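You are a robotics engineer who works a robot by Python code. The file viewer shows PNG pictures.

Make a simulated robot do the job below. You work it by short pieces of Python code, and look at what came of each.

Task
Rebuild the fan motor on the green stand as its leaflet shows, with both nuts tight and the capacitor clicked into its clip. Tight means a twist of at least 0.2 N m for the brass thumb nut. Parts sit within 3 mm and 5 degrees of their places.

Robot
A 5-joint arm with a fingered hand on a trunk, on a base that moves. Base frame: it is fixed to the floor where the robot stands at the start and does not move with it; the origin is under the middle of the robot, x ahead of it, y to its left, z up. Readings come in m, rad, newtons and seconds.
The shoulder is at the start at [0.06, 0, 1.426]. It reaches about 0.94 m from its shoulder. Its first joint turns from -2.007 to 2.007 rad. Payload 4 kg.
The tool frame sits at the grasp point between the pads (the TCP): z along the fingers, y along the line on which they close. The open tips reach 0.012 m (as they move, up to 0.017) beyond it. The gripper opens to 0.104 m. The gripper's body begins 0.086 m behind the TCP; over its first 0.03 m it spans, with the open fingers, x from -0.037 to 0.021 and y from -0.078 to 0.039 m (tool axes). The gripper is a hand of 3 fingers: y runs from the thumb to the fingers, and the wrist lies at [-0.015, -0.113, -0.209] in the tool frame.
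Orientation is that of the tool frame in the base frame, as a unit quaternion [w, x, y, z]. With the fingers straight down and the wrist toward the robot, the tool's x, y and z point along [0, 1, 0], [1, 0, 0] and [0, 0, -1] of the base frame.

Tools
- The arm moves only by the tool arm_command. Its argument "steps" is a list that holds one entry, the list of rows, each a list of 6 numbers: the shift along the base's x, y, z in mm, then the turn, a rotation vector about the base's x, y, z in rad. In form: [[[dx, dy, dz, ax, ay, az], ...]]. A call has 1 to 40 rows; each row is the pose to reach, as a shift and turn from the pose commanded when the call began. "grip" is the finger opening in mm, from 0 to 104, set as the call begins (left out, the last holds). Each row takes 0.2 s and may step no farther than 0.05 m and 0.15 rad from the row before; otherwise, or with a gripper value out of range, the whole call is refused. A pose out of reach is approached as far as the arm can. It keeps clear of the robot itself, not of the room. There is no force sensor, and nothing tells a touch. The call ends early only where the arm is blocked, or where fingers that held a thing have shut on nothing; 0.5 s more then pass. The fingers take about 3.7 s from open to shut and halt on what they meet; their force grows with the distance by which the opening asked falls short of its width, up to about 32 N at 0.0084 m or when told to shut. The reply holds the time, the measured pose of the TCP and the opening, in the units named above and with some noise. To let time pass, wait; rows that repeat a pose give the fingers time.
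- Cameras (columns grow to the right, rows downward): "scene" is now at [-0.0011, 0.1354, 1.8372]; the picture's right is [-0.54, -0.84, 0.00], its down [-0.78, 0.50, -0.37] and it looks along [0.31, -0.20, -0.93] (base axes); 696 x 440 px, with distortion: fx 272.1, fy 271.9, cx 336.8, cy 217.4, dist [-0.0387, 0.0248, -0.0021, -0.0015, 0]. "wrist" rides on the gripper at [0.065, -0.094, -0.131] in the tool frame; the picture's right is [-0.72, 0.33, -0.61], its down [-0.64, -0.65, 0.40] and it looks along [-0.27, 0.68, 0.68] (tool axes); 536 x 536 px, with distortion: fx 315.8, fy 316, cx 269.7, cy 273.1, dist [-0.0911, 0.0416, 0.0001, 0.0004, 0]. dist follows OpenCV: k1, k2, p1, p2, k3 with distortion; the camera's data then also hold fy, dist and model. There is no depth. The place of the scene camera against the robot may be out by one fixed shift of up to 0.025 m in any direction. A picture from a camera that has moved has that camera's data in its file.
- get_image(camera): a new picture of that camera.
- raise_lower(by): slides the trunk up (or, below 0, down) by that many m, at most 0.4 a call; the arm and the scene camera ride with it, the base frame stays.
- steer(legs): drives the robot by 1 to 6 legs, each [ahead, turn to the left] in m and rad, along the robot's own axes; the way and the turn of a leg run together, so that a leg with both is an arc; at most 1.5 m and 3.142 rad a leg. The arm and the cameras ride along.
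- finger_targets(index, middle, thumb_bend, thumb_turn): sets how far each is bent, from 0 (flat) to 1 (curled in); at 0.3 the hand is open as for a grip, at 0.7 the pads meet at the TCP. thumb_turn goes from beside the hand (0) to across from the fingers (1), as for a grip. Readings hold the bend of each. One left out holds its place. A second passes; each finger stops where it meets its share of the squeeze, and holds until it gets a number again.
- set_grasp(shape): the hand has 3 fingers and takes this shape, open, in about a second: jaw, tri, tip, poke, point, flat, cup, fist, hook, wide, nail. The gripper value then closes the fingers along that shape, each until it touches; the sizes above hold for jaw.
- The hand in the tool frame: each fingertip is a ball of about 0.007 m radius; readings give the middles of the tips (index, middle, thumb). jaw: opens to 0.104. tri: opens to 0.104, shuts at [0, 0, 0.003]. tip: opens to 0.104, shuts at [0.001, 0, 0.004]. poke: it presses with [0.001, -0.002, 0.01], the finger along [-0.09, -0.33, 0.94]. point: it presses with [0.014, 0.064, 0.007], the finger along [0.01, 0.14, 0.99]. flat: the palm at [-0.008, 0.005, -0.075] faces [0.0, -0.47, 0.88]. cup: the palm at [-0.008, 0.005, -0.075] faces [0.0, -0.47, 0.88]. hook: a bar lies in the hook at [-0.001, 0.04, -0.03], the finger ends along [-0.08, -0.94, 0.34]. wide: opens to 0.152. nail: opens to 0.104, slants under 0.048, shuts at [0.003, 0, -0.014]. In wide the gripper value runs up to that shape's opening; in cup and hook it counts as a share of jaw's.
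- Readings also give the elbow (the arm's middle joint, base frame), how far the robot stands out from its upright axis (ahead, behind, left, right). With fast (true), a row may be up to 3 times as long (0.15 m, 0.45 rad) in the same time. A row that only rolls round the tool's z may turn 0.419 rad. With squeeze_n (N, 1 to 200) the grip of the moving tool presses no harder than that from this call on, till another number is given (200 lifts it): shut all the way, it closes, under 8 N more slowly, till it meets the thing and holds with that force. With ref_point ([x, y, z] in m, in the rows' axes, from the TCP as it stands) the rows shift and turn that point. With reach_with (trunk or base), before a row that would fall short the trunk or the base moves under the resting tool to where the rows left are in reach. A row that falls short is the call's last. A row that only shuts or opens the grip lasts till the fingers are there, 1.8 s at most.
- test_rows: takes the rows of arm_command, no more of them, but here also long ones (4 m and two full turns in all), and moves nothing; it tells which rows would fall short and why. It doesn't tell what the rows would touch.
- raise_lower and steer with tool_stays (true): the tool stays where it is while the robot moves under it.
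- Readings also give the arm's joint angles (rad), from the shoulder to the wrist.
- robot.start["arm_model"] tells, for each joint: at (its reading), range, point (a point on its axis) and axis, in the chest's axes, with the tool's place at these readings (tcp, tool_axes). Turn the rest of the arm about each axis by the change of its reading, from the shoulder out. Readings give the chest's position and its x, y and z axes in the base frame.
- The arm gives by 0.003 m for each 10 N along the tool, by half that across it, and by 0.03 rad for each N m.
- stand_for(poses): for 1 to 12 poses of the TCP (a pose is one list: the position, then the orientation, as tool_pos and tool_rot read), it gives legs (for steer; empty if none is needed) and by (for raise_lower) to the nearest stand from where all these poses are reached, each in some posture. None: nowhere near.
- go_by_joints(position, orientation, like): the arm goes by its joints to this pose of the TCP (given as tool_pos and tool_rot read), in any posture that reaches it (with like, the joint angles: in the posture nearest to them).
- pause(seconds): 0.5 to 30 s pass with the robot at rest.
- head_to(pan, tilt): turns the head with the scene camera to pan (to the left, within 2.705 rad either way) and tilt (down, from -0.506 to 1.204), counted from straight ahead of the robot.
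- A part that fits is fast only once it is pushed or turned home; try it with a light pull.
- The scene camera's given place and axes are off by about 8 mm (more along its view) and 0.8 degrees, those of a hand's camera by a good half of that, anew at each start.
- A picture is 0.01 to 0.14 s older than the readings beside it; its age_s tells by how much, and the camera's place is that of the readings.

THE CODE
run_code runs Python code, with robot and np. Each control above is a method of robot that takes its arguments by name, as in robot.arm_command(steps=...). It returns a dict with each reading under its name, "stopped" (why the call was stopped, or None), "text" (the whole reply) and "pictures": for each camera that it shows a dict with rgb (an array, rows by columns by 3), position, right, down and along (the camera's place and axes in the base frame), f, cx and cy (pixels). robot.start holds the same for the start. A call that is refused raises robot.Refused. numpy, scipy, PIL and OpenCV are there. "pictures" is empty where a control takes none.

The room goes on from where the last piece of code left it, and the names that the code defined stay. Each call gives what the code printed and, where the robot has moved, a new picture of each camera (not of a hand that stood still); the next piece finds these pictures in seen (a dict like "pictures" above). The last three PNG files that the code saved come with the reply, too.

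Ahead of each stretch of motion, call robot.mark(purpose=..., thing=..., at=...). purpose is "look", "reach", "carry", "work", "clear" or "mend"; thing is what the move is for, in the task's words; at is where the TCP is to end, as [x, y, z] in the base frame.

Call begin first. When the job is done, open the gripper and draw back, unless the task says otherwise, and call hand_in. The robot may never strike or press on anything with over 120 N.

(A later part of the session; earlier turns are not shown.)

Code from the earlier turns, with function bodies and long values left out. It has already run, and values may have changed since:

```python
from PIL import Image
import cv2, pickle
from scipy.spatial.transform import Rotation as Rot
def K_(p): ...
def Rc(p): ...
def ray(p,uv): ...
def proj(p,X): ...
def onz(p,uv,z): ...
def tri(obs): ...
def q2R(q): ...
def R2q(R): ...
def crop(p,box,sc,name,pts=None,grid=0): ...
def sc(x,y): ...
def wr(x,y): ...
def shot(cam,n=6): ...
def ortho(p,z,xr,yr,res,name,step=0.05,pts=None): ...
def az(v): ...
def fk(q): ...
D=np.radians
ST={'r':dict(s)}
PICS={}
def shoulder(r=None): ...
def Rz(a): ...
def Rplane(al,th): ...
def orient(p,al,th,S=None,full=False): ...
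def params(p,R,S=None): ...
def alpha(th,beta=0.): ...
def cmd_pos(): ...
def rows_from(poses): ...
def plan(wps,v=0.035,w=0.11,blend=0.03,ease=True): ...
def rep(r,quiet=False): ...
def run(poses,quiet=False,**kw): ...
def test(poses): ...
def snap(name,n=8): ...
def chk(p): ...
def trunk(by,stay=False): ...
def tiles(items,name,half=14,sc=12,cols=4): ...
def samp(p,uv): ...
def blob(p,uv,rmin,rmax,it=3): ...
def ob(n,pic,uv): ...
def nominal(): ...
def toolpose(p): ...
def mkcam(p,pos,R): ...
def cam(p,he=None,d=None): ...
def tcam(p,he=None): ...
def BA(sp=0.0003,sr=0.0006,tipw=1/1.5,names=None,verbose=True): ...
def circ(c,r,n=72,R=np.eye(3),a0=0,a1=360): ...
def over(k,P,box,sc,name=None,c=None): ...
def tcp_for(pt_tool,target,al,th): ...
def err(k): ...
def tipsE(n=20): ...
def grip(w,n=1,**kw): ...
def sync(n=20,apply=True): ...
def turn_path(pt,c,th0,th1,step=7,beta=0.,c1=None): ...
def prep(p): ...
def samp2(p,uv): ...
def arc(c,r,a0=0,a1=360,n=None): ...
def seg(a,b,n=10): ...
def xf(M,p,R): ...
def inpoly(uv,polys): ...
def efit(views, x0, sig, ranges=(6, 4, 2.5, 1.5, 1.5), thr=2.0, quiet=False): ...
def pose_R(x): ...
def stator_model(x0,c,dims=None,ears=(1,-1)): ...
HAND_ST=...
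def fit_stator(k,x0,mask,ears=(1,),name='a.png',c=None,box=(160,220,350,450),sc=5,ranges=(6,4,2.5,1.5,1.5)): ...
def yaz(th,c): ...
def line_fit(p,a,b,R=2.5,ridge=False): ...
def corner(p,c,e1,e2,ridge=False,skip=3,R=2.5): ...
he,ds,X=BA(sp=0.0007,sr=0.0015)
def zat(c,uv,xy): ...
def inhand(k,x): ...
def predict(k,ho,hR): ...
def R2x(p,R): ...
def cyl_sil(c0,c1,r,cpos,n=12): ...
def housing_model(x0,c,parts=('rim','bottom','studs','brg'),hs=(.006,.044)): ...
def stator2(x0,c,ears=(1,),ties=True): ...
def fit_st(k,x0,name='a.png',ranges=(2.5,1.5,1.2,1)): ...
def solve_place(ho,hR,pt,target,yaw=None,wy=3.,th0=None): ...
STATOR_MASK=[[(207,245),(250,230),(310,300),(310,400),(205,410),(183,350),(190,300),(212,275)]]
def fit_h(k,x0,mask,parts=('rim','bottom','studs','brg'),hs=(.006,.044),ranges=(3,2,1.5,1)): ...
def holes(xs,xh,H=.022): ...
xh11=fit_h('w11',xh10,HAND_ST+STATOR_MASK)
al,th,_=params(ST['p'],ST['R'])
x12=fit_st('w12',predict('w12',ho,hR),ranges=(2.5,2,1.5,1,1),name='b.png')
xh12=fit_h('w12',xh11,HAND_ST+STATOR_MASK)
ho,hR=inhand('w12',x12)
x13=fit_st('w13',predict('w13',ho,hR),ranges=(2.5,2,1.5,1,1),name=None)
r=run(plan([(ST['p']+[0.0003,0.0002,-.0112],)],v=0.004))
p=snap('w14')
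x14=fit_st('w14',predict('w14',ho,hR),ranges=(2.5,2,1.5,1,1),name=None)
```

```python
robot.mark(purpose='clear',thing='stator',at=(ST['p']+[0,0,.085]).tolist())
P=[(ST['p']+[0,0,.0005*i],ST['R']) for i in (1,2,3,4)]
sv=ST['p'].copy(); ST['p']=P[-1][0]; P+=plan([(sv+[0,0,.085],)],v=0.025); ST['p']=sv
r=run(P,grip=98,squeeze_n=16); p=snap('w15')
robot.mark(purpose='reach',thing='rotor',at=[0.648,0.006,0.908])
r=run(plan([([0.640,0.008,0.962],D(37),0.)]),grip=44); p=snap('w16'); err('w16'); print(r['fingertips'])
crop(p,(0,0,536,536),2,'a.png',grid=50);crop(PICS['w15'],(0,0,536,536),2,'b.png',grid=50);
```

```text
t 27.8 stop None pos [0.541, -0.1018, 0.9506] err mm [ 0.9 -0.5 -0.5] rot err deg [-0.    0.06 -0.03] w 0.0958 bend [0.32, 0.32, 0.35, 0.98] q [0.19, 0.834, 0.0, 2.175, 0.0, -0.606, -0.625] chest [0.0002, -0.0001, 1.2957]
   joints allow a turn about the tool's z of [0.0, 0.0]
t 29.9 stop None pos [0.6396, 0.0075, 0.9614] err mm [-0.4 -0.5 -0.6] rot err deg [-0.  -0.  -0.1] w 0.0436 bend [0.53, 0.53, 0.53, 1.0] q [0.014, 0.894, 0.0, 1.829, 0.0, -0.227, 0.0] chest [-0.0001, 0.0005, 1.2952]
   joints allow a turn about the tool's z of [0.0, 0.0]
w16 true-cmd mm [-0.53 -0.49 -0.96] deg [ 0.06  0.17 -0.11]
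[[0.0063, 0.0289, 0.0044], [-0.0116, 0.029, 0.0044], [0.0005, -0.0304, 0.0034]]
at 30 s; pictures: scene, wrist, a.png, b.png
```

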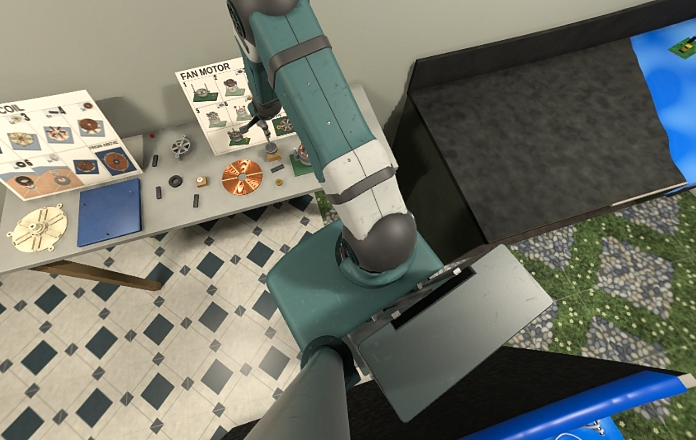

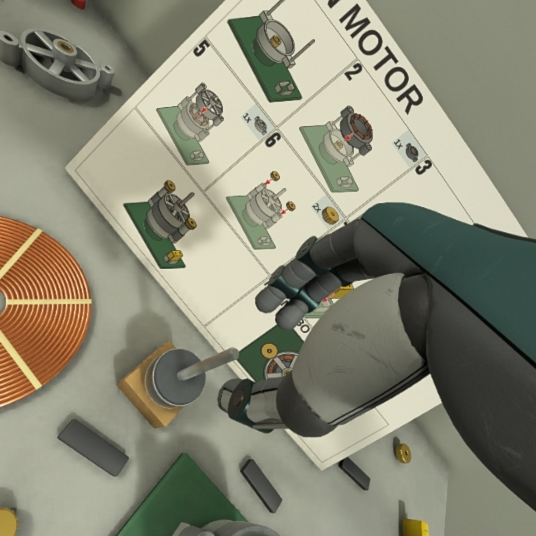

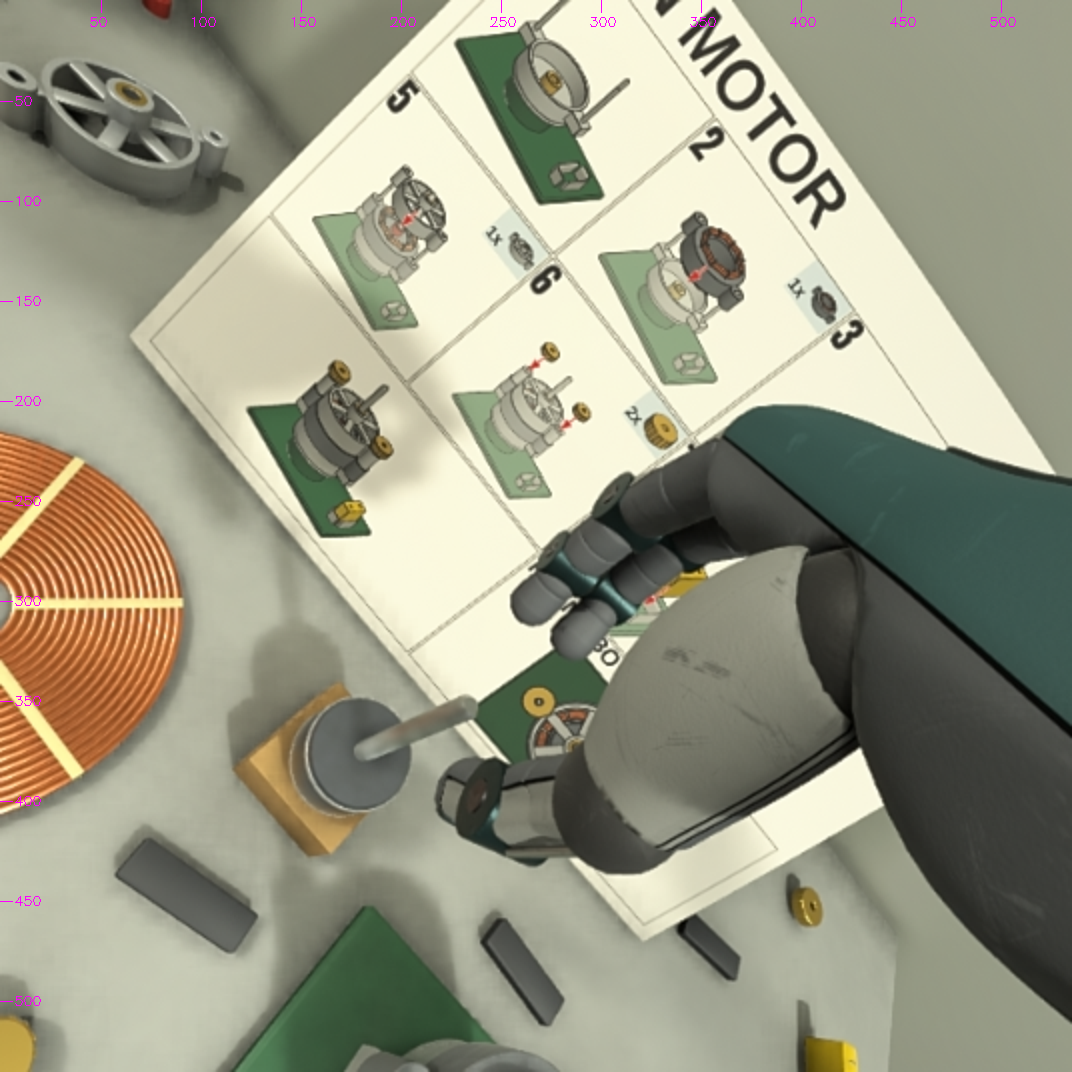

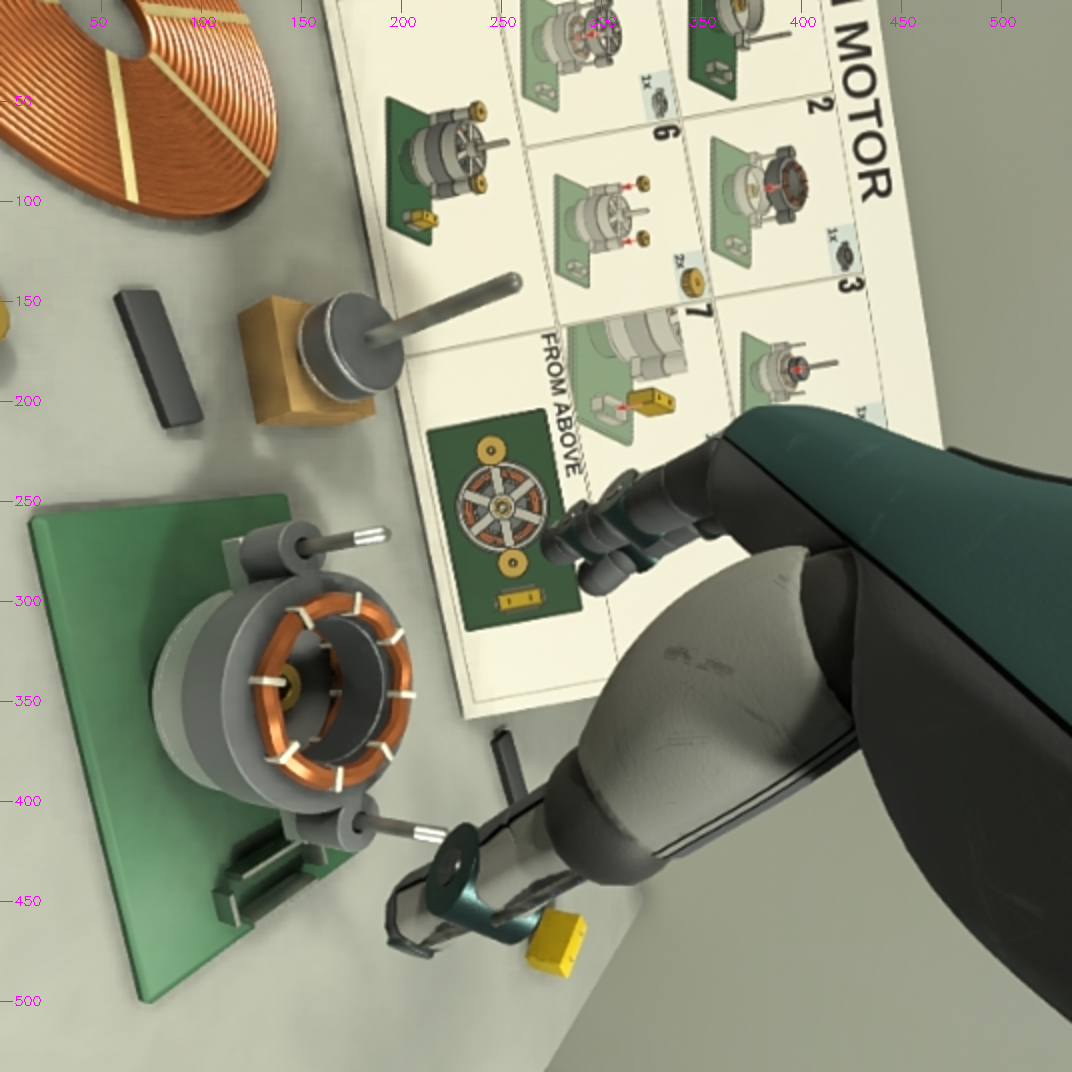

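```python
tt=np.array([np.cos(D(74.3)),np.sin(D(74.3)),0]); nn_=np.array([tt[1],-tt[0],0])
lu=X['Ltr']-X['Lbr']; lu-=tt*(lu@tt); lu/=np.linalg.norm(lu); ln=np.cross(tt,lu); L0=X['Lbr'].copy()
def onplane(c,uv,P0,N):
    d=ray(c,uv); return c['position']+d*((P0-c['position'])@N)/(d@N)
def patch(c,P,e1,e2,half,res):
    g=np.arange(-half,half+1)*res; Q=P+g[None,:,None]*e1+g[:,None,None]*e2
    if ((P-c['position'])@c['along'])<0.45*np.linalg.norm(P-c['position']): return None
    uv=proj(c,Q.reshape(-1,3)).reshape(len(g),len(g),2).astype(np.float32)
    if uv[half,half].min()<10 or uv[half,half].max()>526: return None
    return cv2.GaussianBlur(cv2.remap(c['rgb'].astype(np.float32),uv[...,0],uv[...,1],cv2.INTER_CUBIC),(0,0),1.5)
def match(cref,c,P,e1,e2,half=24,srch=14,res=.0005):
    a=patch(cref,P,e1,e2,half,res); b=patch(c,P,e1,e2,half+srch,res)
    if a is None or b is None: return None,0
    m=cv2.matchTemplate(b,a,cv2.TM_CCOEFF_NORMED); i,j=np.unravel_index(m.argmax(),m.shape)
    if not(0<i<2*srch and 0<j<2*srch): return None,0
    sub=lambda l,c_,r_:0.5*(l-r_)/(l-2*c_+r_)
    Q=P+(j-srch+sub(*m[i,j-1:j+2]))*res*e1+(i-srch+sub(*m[i-1:i+2,j]))*res*e2
    return proj(c,Q)[0],m.max()
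LF={}
for i,(k,uv) in enumerate([('w15',(245,225)),('w15',(259,299)),('w15',(239,56)),('w15',(212,109)),('w15',(321,92)),('w15',(346,141)),('w15',(326,200)),('w15',(282,185)),('w15',(424,142)),('w15',(410,53)),('w15',(396,92)),('w15',(398,184)),('w15',(237,349)),('w15',(250,253)),('w16',(200,48)),('w16',(76,170)),('w16',(275,42))]):
    LF['lf%d'%i]=(k,uv,onplane(cam(k),uv,L0,ln))
def leaf_obs(ks):
    for k in ks:
        n=0
        for nm,(kr,uv,P) in LF.items():
            if k==kr: ob(nm,k,uv); n+=1; continue
            u,q=match(cam(kr),cam(k),P,tt,lu)
            if q>0.93: ob(nm,k,u); n+=1
        print(k,n,end='; ')
leaf_obs(['w0','w5','w6','w8','w9','w11','w13','w14','w15','w16'])
ob('nutF','w16',blob('w16',(406,452.7),1,4)[0])
he,ds,X=BA(sp=0.0007,sr=0.0015,verbose=False); HE=he.copy()
for k in ds: print(k,(ds[k][:3]*1000).round(2),np.degrees(ds[k][3:]).round(2))
def camb(k): return cam(k,HE,ds.get(k))
RD=np.array([.022,.022,.004])
def rotor_model(x0,c,hs=(.008,.07),low=None):
    a=az(c['position']-x0[:3])
    def fn(x,c_):
        Rr,H,Rs_=RD if len(x)<6 else x[5:8]; R=Rot.from_rotvec([x[3],x[4],0]).as_matrix(); cl=R.T@(c_['position']-x[:3])
        M=[arc([0,0,0],Rr,a+90,a+165,14),arc([0,0,0],Rr,a+195,a+270,14),arc([0,0,-H],Rr,a-80,a+80,30),cyl_sil([0,0,-H+.002],[0,0,-.002],Rr,cl,6),cyl_sil([0,0,hs[0]],[0,0,hs[1]],Rs_,cl,24)]
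        if low: M.append(cyl_sil([0,0,low[0]],[0,0,low[1]],Rs_,cl,6))
        return xf(np.vstack(M),x[:3],R)
    return fn
xr=np.r_[tri([(camb('w9'),(182,170)),(camb('w13'),(258,141)),(camb('w16'),(180,375))])[0],0,0]; print(xr)
V=[(camb(k),rotor_model(xr,camb(k)),[]) for k in('w9','w14','w16')]
xr,sd=efit(V,np.r_[xr,RD],[.003]*3+[.05,.05,.002,.003,.0005]); print(xr,np.degrees(xr[3:5]))
Image.fromarray(np.vstack([over(k,[V[i][1](xr,V[i][0])[:,:3]],b,6,c=V[i][0]) for i,k,b in((1,'w14',(215,85,385,185)),(2,'w16',(100,330,270,430)))])).save('a.png')
print(tri([(camb('w9'),(251,143.7)),(camb('w16'),(233,353))]))
```

```text
w0 7; w5 1; w6 1; w8 0; w9 11; w11 11; w13 11; w14 10; w15 14; w16 12; cost 24.5 157 he mm [-0.2 -1.3  3.7] deg [ 0.75  0.35 -0.28] sd [0.7 0.6 1.4] [0.11 0.12 0.12] tips [ 0.8  0.5 -0.3 -1. ]
w0 [-0.17 -0.6   0.06] [-0.06 -0.01 -0.04]
w1 [ 0.3  -0.    0.26] [-0.   -0.03  0.08]
w11 [ 0.59 -0.31 -0.19] [-0.04  0.01 -0.03]
w13 [0.62 0.7  0.04] [-0.02 -0.02  0.07]
w14 [-0.68 -0.11  0.23] [ 0.04 -0.01 -0.02]
w15 [-0.37  0.3   0.07] [ 0.05 -0.02  0.02]
w16 [0.27 0.05 0.32] [ 0.01 -0.02  0.06]
w2 [0.54 0.4  0.33] [-0.   -0.04 -0.01]
w3 [-0.27 -0.25 -0.21] [ 0.    0.01 -0.03]
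w5 [-0.7  -0.01 -0.7 ] [ 0.04  0.05 -0.07]
w6 [-0.41  0.56  0.16] [-0.02  0.    0.02]
w9 [ 0.26 -0.73 -0.45] [-0.03  0.04 -0.07]
[0.6428 0.0063 0.8563 0.     0.    ]
efit n 352 of 354 med px 0.19
[ 0.6432  0.006   0.854  -0.0016 -0.0018  0.0209  0.0211  0.0039] [-0.0902 -0.1046]
(array([0.6433, 0.006 , 0.9286]), [array([0., 0.]), array([-0.1,  0. ])])
at 30 s; pictures: a.png
```

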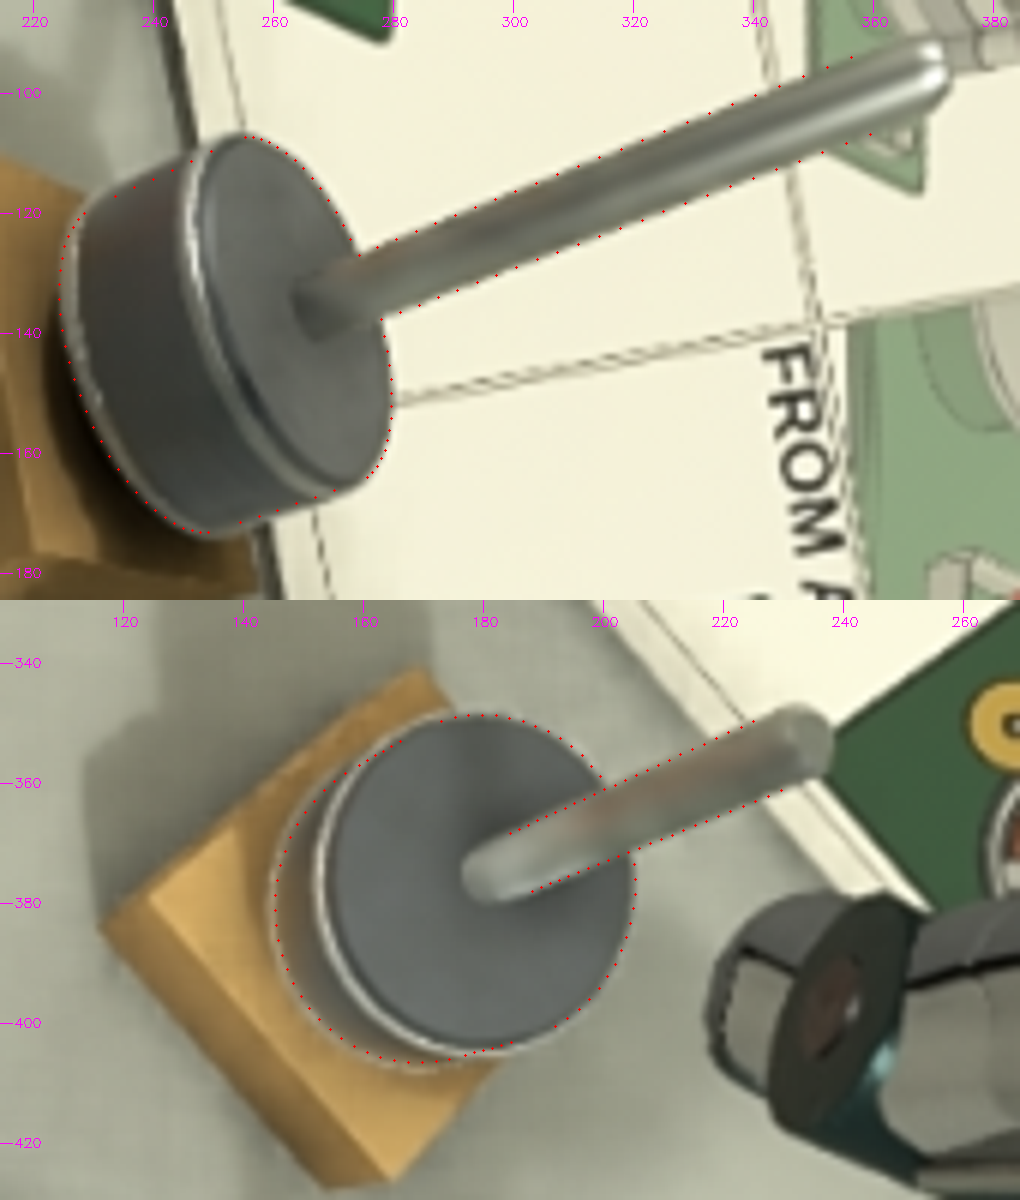

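```python
RD=np.array([.021,.0212,.004]); xr=xr[:5]
g=tcp_for(np.array([-.002,.001,.004]),[xr[0],xr[1],0.906],D(37),0)
r=run(plan([(g+[0,0,.035],D(37),0),(g,)],v=0.015,blend=0.01),grip=24); p=snap('w17'); err('w17'); print(r['fingertips'])
c=cam('w17'); fn=rotor_model(xr,c,hs=(.006,.04)); x,sd=efit([(c,fn,[])],xr,[.003]*3+[.01,.01],ranges=(4,2,1.5)); print(x)
a_,R_=toolpose(p); print('shaft in tool',R_.T@(np.r_[x[:2],0.906]-a_))
over('w17',[fn(x,c)[:,:3],a_+np.array(r['fingertips'])@R_.T],(150,230,380,460),5,'a.png');
```

```text
t 31.3 stop None pos [0.6428, 0.0091, 0.9109] err mm [0.6 1.1 0.9] rot err deg [-0.  -0.  -0.1] w 0.0236 bend [0.61, 0.61, 0.61, 1.0] q [0.012, 1.03, 0.0, 1.754, 0.0, -0.284, 0.0] chest [-0.0001, 0.0004, 1.2952]
   joints allow a turn about the tool's z of [0.0, 0.0]
w17 true-cmd mm [0.05 0.07 2.02] deg [ 0.    0.23 -0.01]
[[0.0056, 0.0187, 0.004], [-0.0108, 0.0186, 0.0035], [0.0004, -0.0196, 0.0025]]
efit n 113 of 118 med px 0.2
[ 0.6435  0.0046  0.8534 -0.0021  0.0014]
shaft in tool [-0.0034  0.0013  0.006 ]
at 31 s; pictures: scene, wrist, a.png
```

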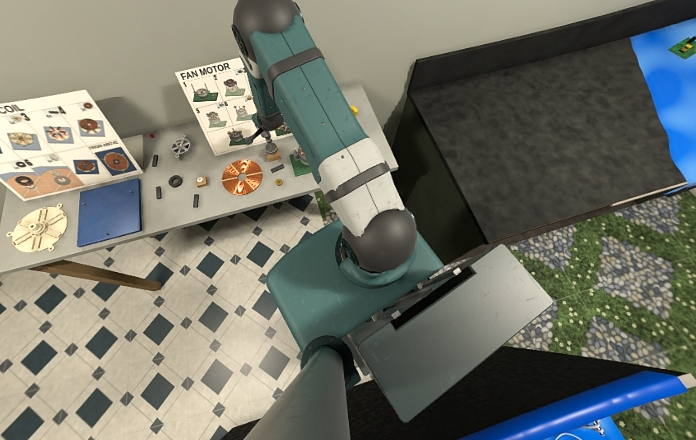

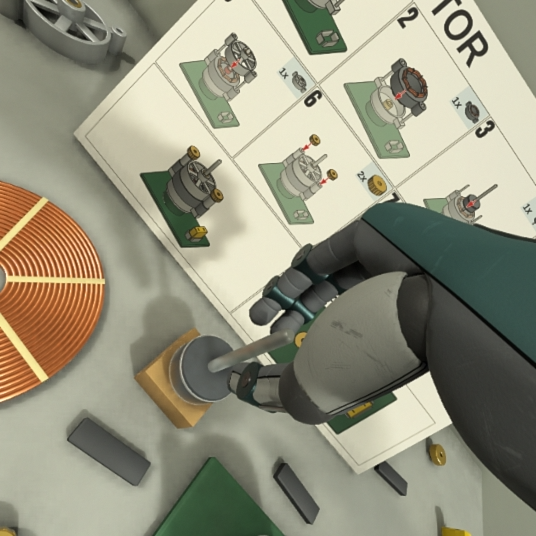

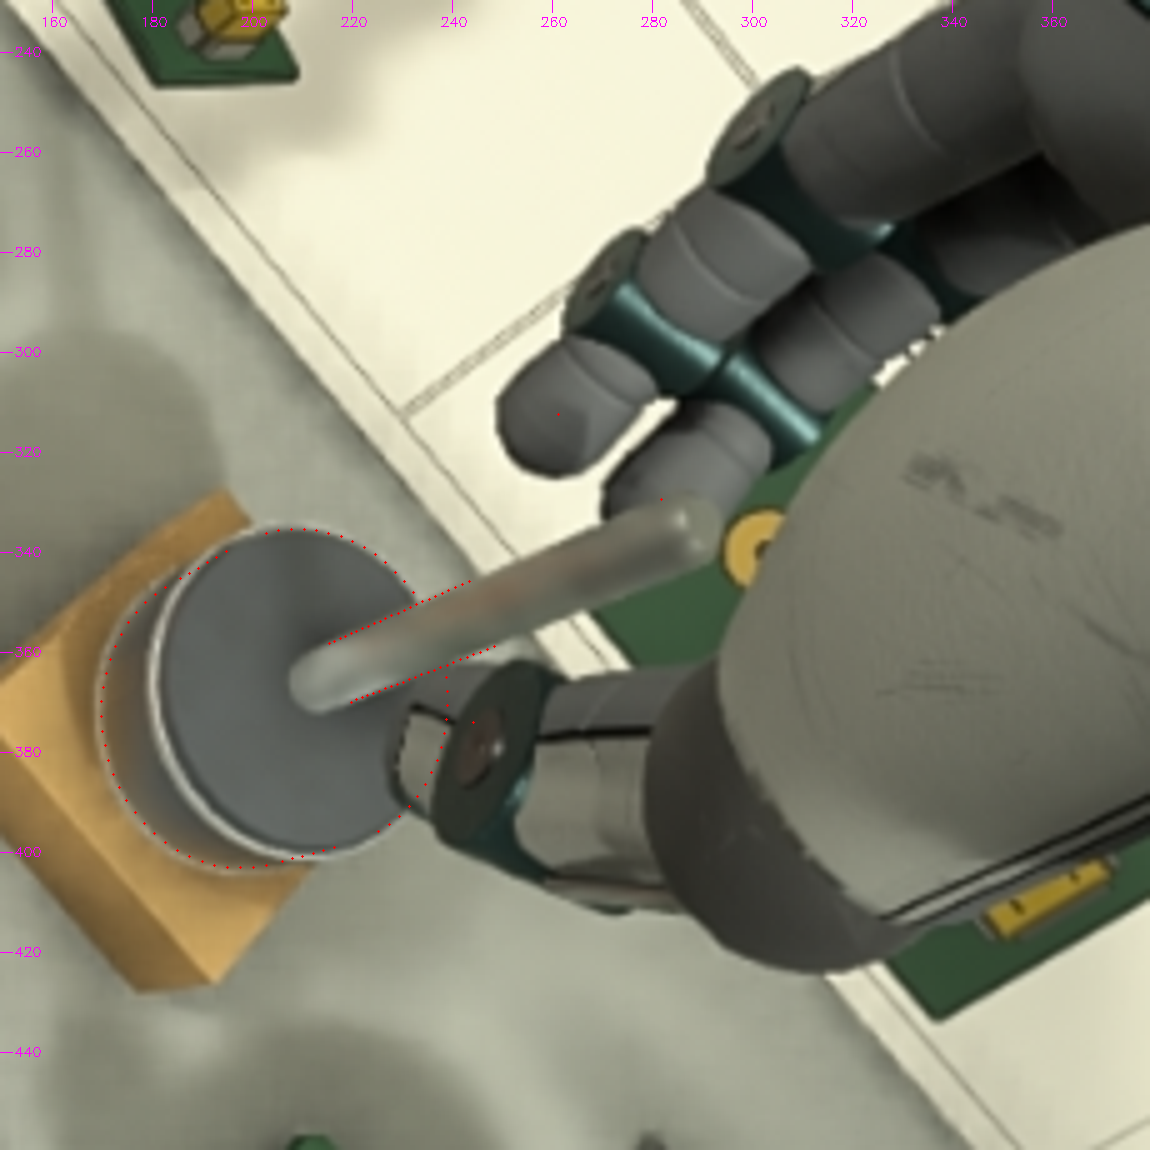

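```python
r=run([(ST['p']+[0,-.0006,0],ST['R'])],grip=0,squeeze_n=14); print(r['fingertips'])
r=grip(0); print(r['fingertips'])
p=snap('w18'); 
HAND_SH=[[(232,372),(240,345),(262,345),(248,325),(262,285),(305,240),(380,198),(536,240),(536,536),(470,470),(425,372),(330,420),(270,405),(240,392)]]
def fit_r(k,x0,name='a.png',hs=(.006,.03),low=None,ranges=(6,4,2,1.5,1),sig=[.004]*3+[.1,.1]):
    c=cam(k); fn=rotor_model(x0,c,hs=hs,low=low); x,sd=efit([(c,fn,HAND_SH)],x0,sig,ranges=ranges); print(k,x[:3],np.degrees(x[3:]).round(2),'sd',(sd[:3]*1000).round(2),np.degrees(sd[3:]).round(2))
    over(k,[fn(x,c)[:,:3]],(130,250,350,450),5,name); return x
x18=fit_r('w18',x)
```

```text
t 33.0 stop None pos [0.642, 0.0085, 0.9099] err mm [-0.2  1.1 -0.1] rot err deg [-0.  -0.  -0.1] w 0.0001 bend [0.71, 0.69, 0.7, 1.0] q [0.012, 1.028, 0.0, 1.758, 0.0, -0.288, 0.0] chest [-0.0, 0.0004, 1.2952]
   joints allow a turn about the tool's z of [0.0, 0.0]
[[0.0056, 0.0025, 0.0029], [-0.0112, 0.0094, 0.0045], [-0.0007, -0.0045, 0.0026]]
t 33.5 stop None pos [0.6421, 0.0083, 0.91] err mm [-0.1  0.9 -0. ] rot err deg [-0.  -0.  -0.1] w 0.0001 bend [0.71, 0.68, 0.7, 1.0] q [0.012, 1.028, 0.0, 1.758, 0.0, -0.288, 0.0] chest [-0.0, 0.0004, 1.2952]
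   joints allow a turn about the tool's z of [0.0, 0.0]
[[0.0056, 0.0025, 0.0029], [-0.0112, 0.0094, 0.0045], [-0.0007, -0.0045, 0.0026]]
efit n 101 of 118 med px 0.23
w18 [0.646  0.0042 0.8526] [2.18 4.59] sd [0.32 0.23 0.48] [0.91 1.3 ]
at 34 s; pictures: scene, wrist, a.png
```

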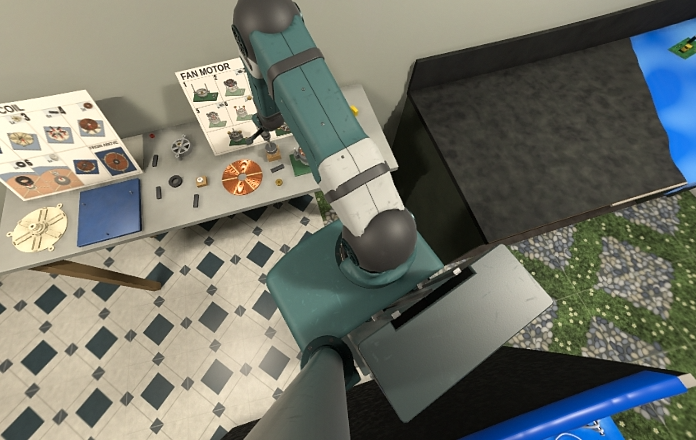

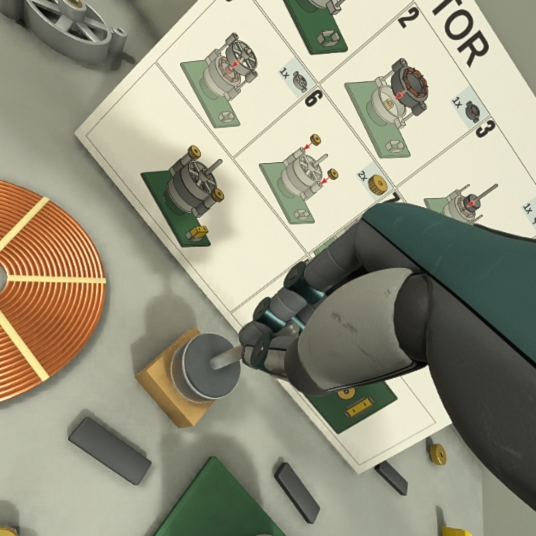

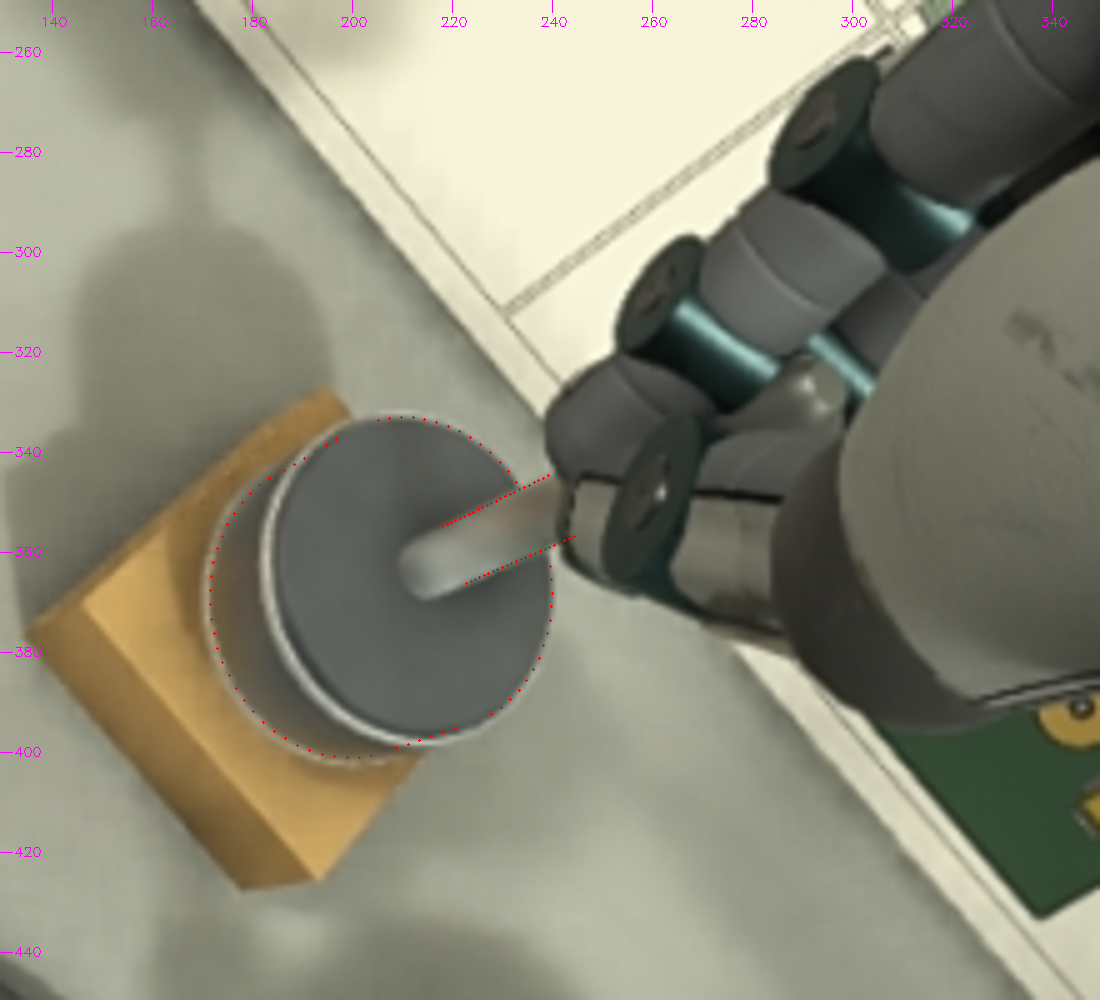

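```python
robot.mark(purpose='carry',thing='rotor',at=[0.542,-0.1,0.93])
r=run(plan([(ST['p']+[-.0045,.002,.002],),(ST['p']+[-.0045,.002,.014],)],v=0.004,blend=0.002)); print(r['fingertips'])
p=snap('w19'); err('w19'); x19=fit_r('w19',np.r_[0.6435,0.005,0.867,0,0])
```

```text
t 35.2 stop None pos [0.6382, 0.0077, 0.9247] err mm [ 0.5 -1.7  0.7] rot err deg [ 0.04  0.16 -0.29] w 0.0001 bend [0.72, 0.68, 0.7, 1.0] q [0.012, 0.986, 0.0, 1.792, 0.0, -0.281, 0.0] chest [0.0002, 0.0004, 1.2952]
   joints allow a turn about the tool's z of [0.0, 0.0]
[[0.0053, 0.001, 0.0025], [-0.011, 0.0085, 0.0054], [-0.004, -0.0017, 0.0008]]
w19 true-cmd mm [ 1.34 -1.13  0.7 ] deg [ 0.05  0.11 -0.09]
efit n 101 of 118 med px 0.29
w19 [0.6457 0.0043 0.8648] [0.38 0.82] sd [0.51 0.36 0.59] [1.19 1.66]
at 35 s; pictures: scene, wrist, a.png
```

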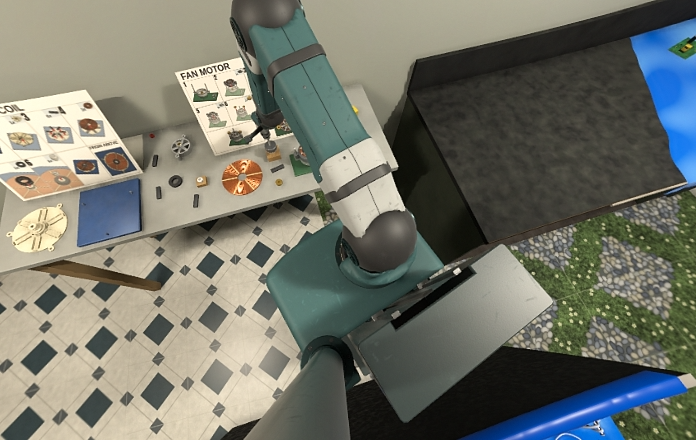

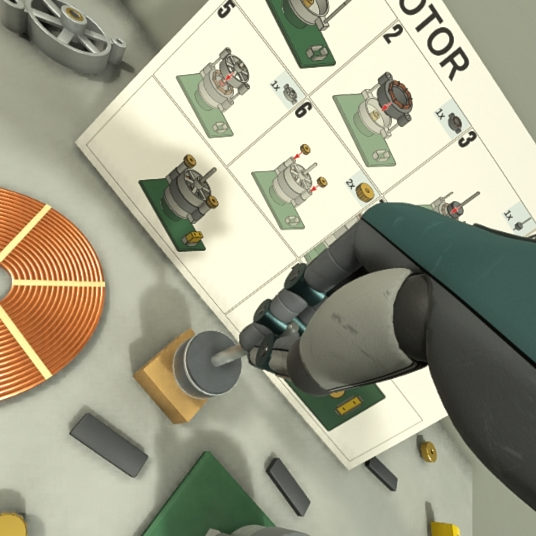

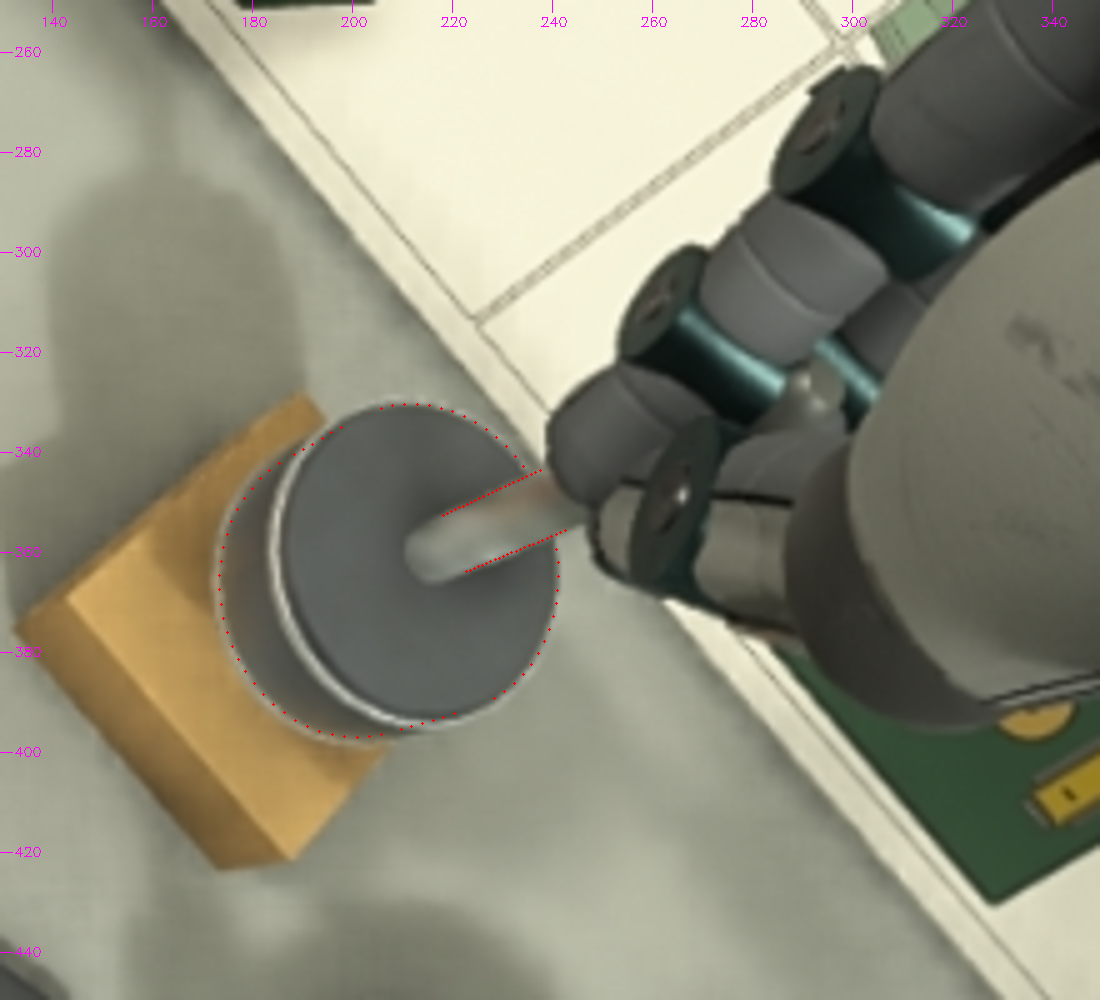

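```python
r=robot.pause(seconds=1.5); rep(r); print(r['fingertips'])
p=snap('w20'); err('w20'); x20=fit_r('w20',x19,ranges=(3,2,1.5,1))
def inhand_r(k,x):
    a,R=toolpose(PICS[k]); return R.T@(x[:3]-a),R.T@Rot.from_rotvec([x[3],x[4],0]).as_matrix()
for k,x in(('w18',x18),('w19',x19),('w20',x20)):
    o,R_=inhand_r(k,x); print(k,o,R_[:,2],'at pinch',o+R_[:,2]*(o[2]-.004))
Image.fromarray(np.hstack([crop(PICS[k],(165,290,315,420),5,None) for k in('w19','w20')])).save('a.png')
```

```text
t 36.7 stop None pos [0.6377, 0.0073, 0.9246] err mm [-0.  -2.1  0.6] rot err deg [ 0.04  0.16 -0.29] w 0.0001 bend [0.72, 0.68, 0.7, 1.0] q [0.012, 0.986, 0.0, 1.794, 0.0, -0.283, 0.0] chest [0.0002, 0.0003, 1.2952]
[[0.0053, 0.001, 0.0025], [-0.011, 0.0085, 0.0054], [-0.004, -0.0017, 0.0008]]
w20 true-cmd mm [ 0.83 -1.58  0.61] deg [ 0.04  0.11 -0.09]
efit n 95 of 118 med px 0.28
w20 [0.6466 0.0036 0.8643] [3.25 4.08] sd [0.33 0.24 0.53] [0.97 1.29]
w18 [-0.004   0.0045  0.0588] [-0.0349  0.0769 -0.9964] at pinch [-0.0059  0.0087  0.0042]
w19 [-0.0038  0.0068  0.0599] [-0.0062  0.0124 -0.9999] at pinch [-0.0042  0.0075  0.004 ]
w20 [-0.0041  0.0082  0.0603] [-0.0558  0.0697 -0.996 ] at pinch [-0.0073  0.0121  0.0042]
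at 37 s; pictures: scene, wrist, a.png
```

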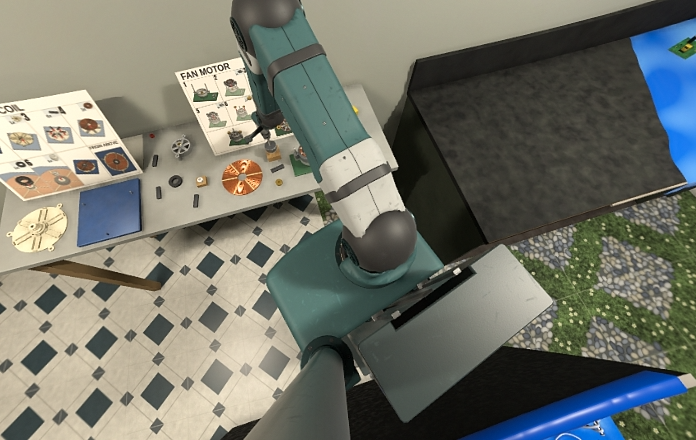

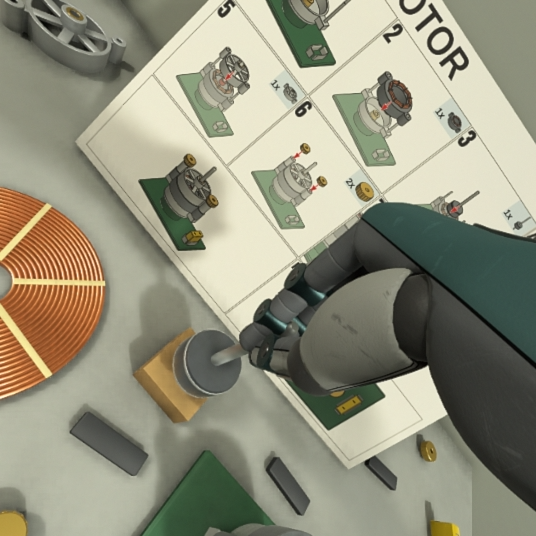

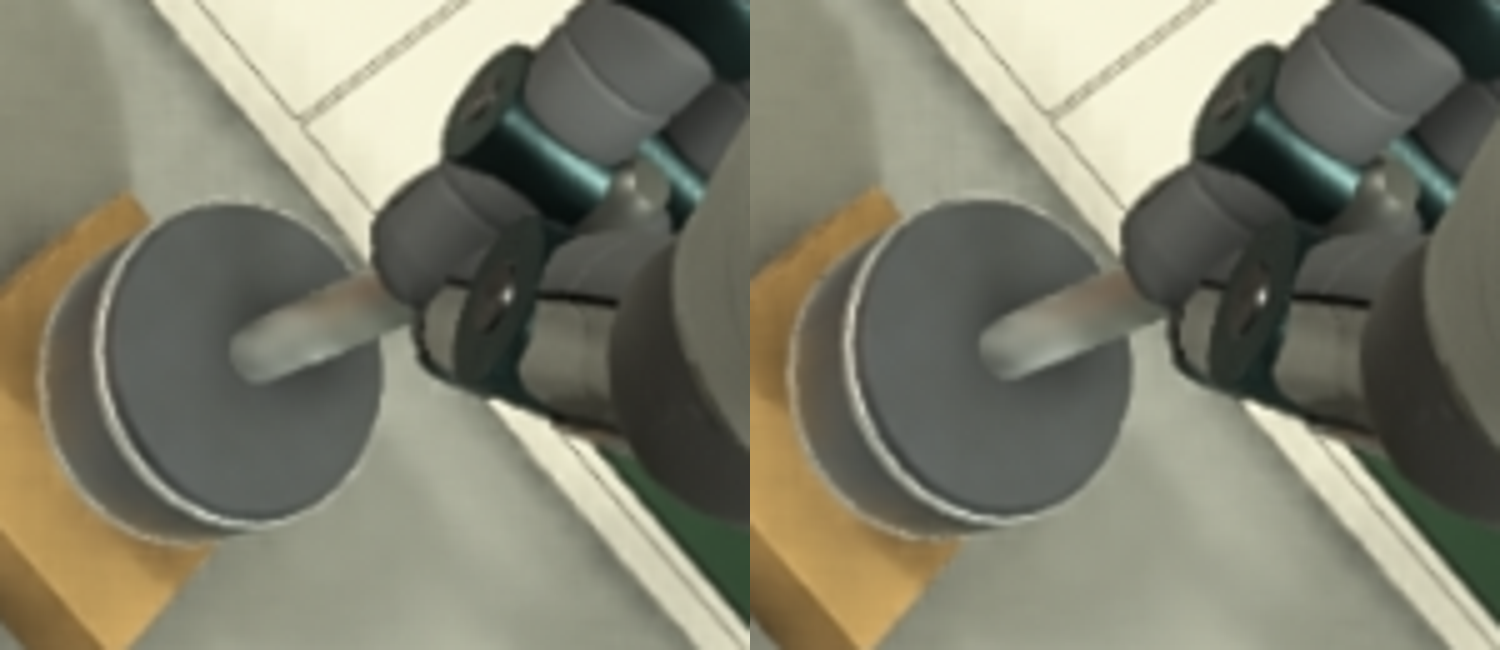

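```python
robot.mark(purpose='mend',thing='rotor',at=(ST['p']+[-.002,0,-.012]).tolist())
r=run(plan([(ST['p']+[-.002,0,-.012],)],v=0.005))
r=grip(26,squeeze_n=6); print(r['fingertips'])
p=snap('w21'); x21=fit_r('w21',xr,ranges=(6,4,2,1.5,1),sig=[.004]*3+[.02,.02])
```

```text
t 38.4 stop None pos [0.6349, 0.0097, 0.9119] err mm [-0.8  0.3 -0.1] rot err deg [ 0.04  0.16 -0.12] w 0.0001 bend [0.71, 0.71, 0.7, 1.0] q [0.01, 1.016, 0.0, 1.782, 0.0, -0.298, 0.002] chest [0.0002, 0.0003, 1.2952]
   joints allow a turn about the tool's z of [0.0, 0.0]
t 40.4 stop None pos [0.6356, 0.0089, 0.9114] err mm [-0.1 -0.5 -0.6] rot err deg [ 0.04 -0.   -0.28] w 0.0283 bend [0.6, 0.6, 0.59, 1.0] q [0.01, 1.016, 0.0, 1.784, 0.0, -0.302, 0.002] chest [-0.0, 0.0004, 1.2952]
   joints allow a turn about the tool's z of [0.0, 0.0]
[[0.0064, 0.0202, 0.0036], [-0.0105, 0.021, 0.0044], [0.0005, -0.0211, 0.0037]]
efit n 96 of 118 med px 0.2
w21 [0.6436 0.0042 0.8528] [-0.19 -0.04] sd [0.33 0.23 0.57] [0.58 0.84]
at 40 s; pictures: scene, wrist, a.png
```

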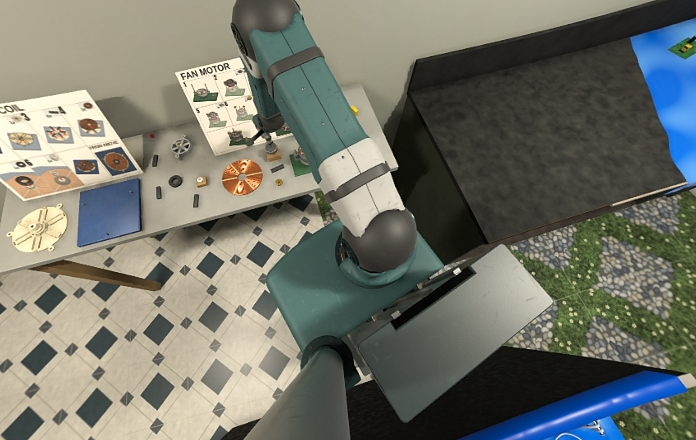

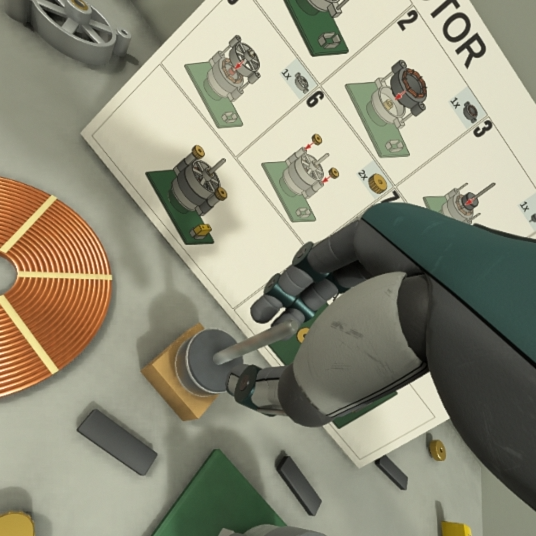

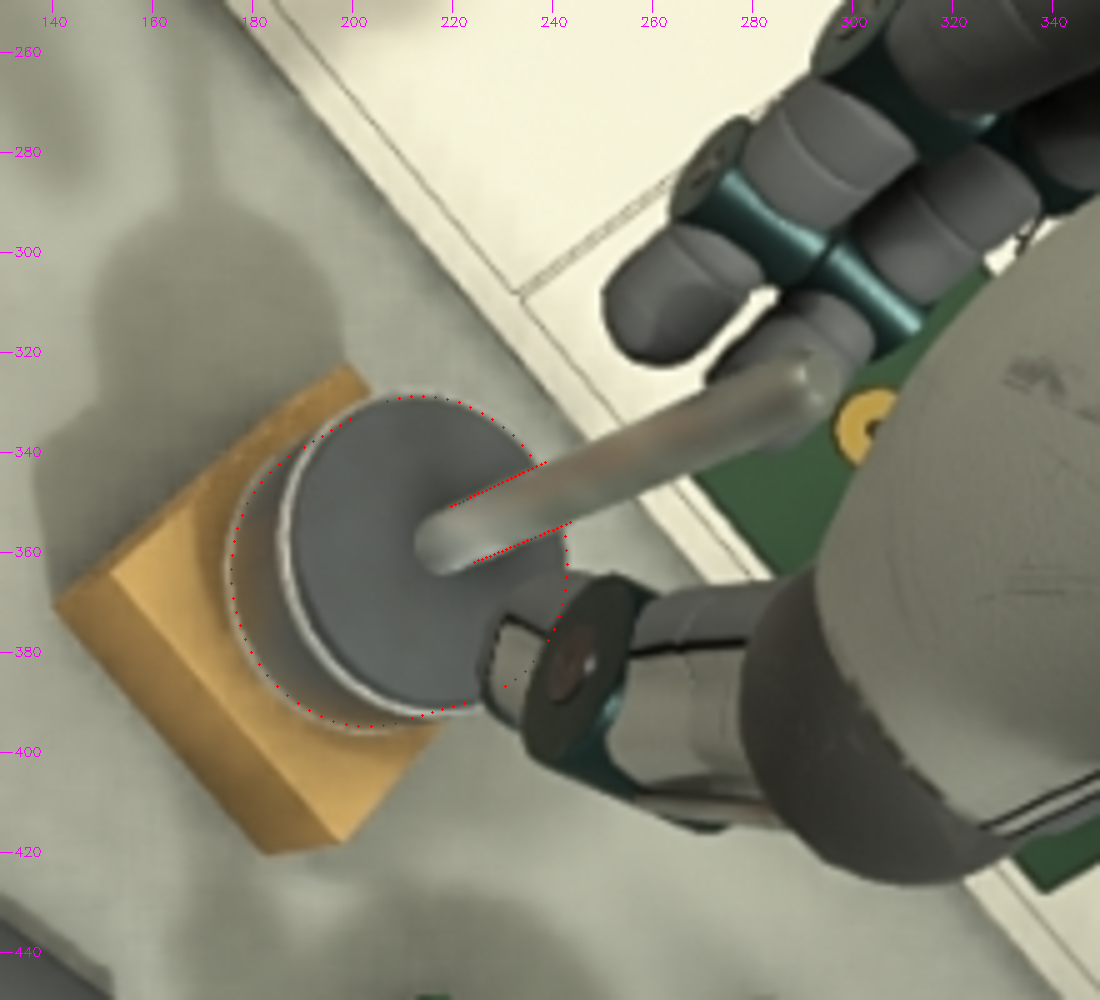

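```python
xr2=np.array([0.6435,0.0045,0.8532])
g=tcp_for(np.array([.0035,.000,.004]),[xr2[0],xr2[1],0.906],D(37),0)
robot.mark(purpose='mend',thing='rotor',at=g.tolist())
r=run(plan([(g,D(37),0)],v=0.008))
r=robot.set_grasp(shape='tip'); rep(r); print(r['fingertips'])
r=grip(22,squeeze_n=14); print(r['fingertips'])
p=snap('w22'); err('w22'); x22=fit_r('w22',np.r_[xr2,0,0],sig=[.004]*3+[.005,.005]); a_,R_=toolpose(p); print('shaft in tool',R_.T@(np.r_[x22[:2],0.906]-a_))
```

```text
t 41.3 stop None pos [0.6432, 0.0008, 0.9104] err mm [-0.2 -0.2  0.4] rot err deg [-0.16  0.16  0.01] w 0.0283 bend [0.6, 0.6, 0.59, 1.0] q [0.026, 1.03, 0.0, 1.752, 0.0, -0.284, -0.003] chest [-0.0, 0.0004, 1.2952]
   joints allow a turn about the tool's z of [0.0, 0.0]
t 42.2 stop None pos [0.6433, 0.0006, 0.9105] err mm [-0.1 -0.4  0.5] rot err deg [-0.16  0.16  0.01] w 0.1003 bend [0.31, 0.91, 0.3, 0.98] q [0.026, 1.03, 0.0, 1.752, 0.0, -0.284, -0.003] chest [-0.0, 0.0004, 1.2952]
[[0.0, 0.0568, 0.0032], [-0.0087, -0.0041, -0.0434], [0.0003, -0.0583, 0.0022]]
t 44.5 stop None pos [0.6433, 0.0007, 0.9105] err mm [-0.1 -0.3  0.5] rot err deg [-0.16  0.16  0.01] w 0.0205 bend [0.64, 0.94, 0.62, 1.0] q [0.026, 1.03, 0.0, 1.752, 0.0, -0.284, -0.003] chest [-0.0, 0.0004, 1.2952]
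   joints allow a turn about the tool's z of [0.0, 0.0]
[[0.0001, 0.0157, 0.0026], [-0.009, -0.0039, -0.0478], [0.0004, -0.0171, 0.0031]]
w22 true-cmd mm [ 0.08 -0.35  1.31] deg [-0.    0.12  0.14]
efit n 118 of 118 med px 0.2
w22 [0.6443 0.0059 0.8528] [ 0.04 -0.13] sd [0.2  0.15 0.42] [0.2  0.27]
shaft in tool [0.0053 0.0008 0.0053]
at 44 s; pictures: scene, wrist, a.png
```

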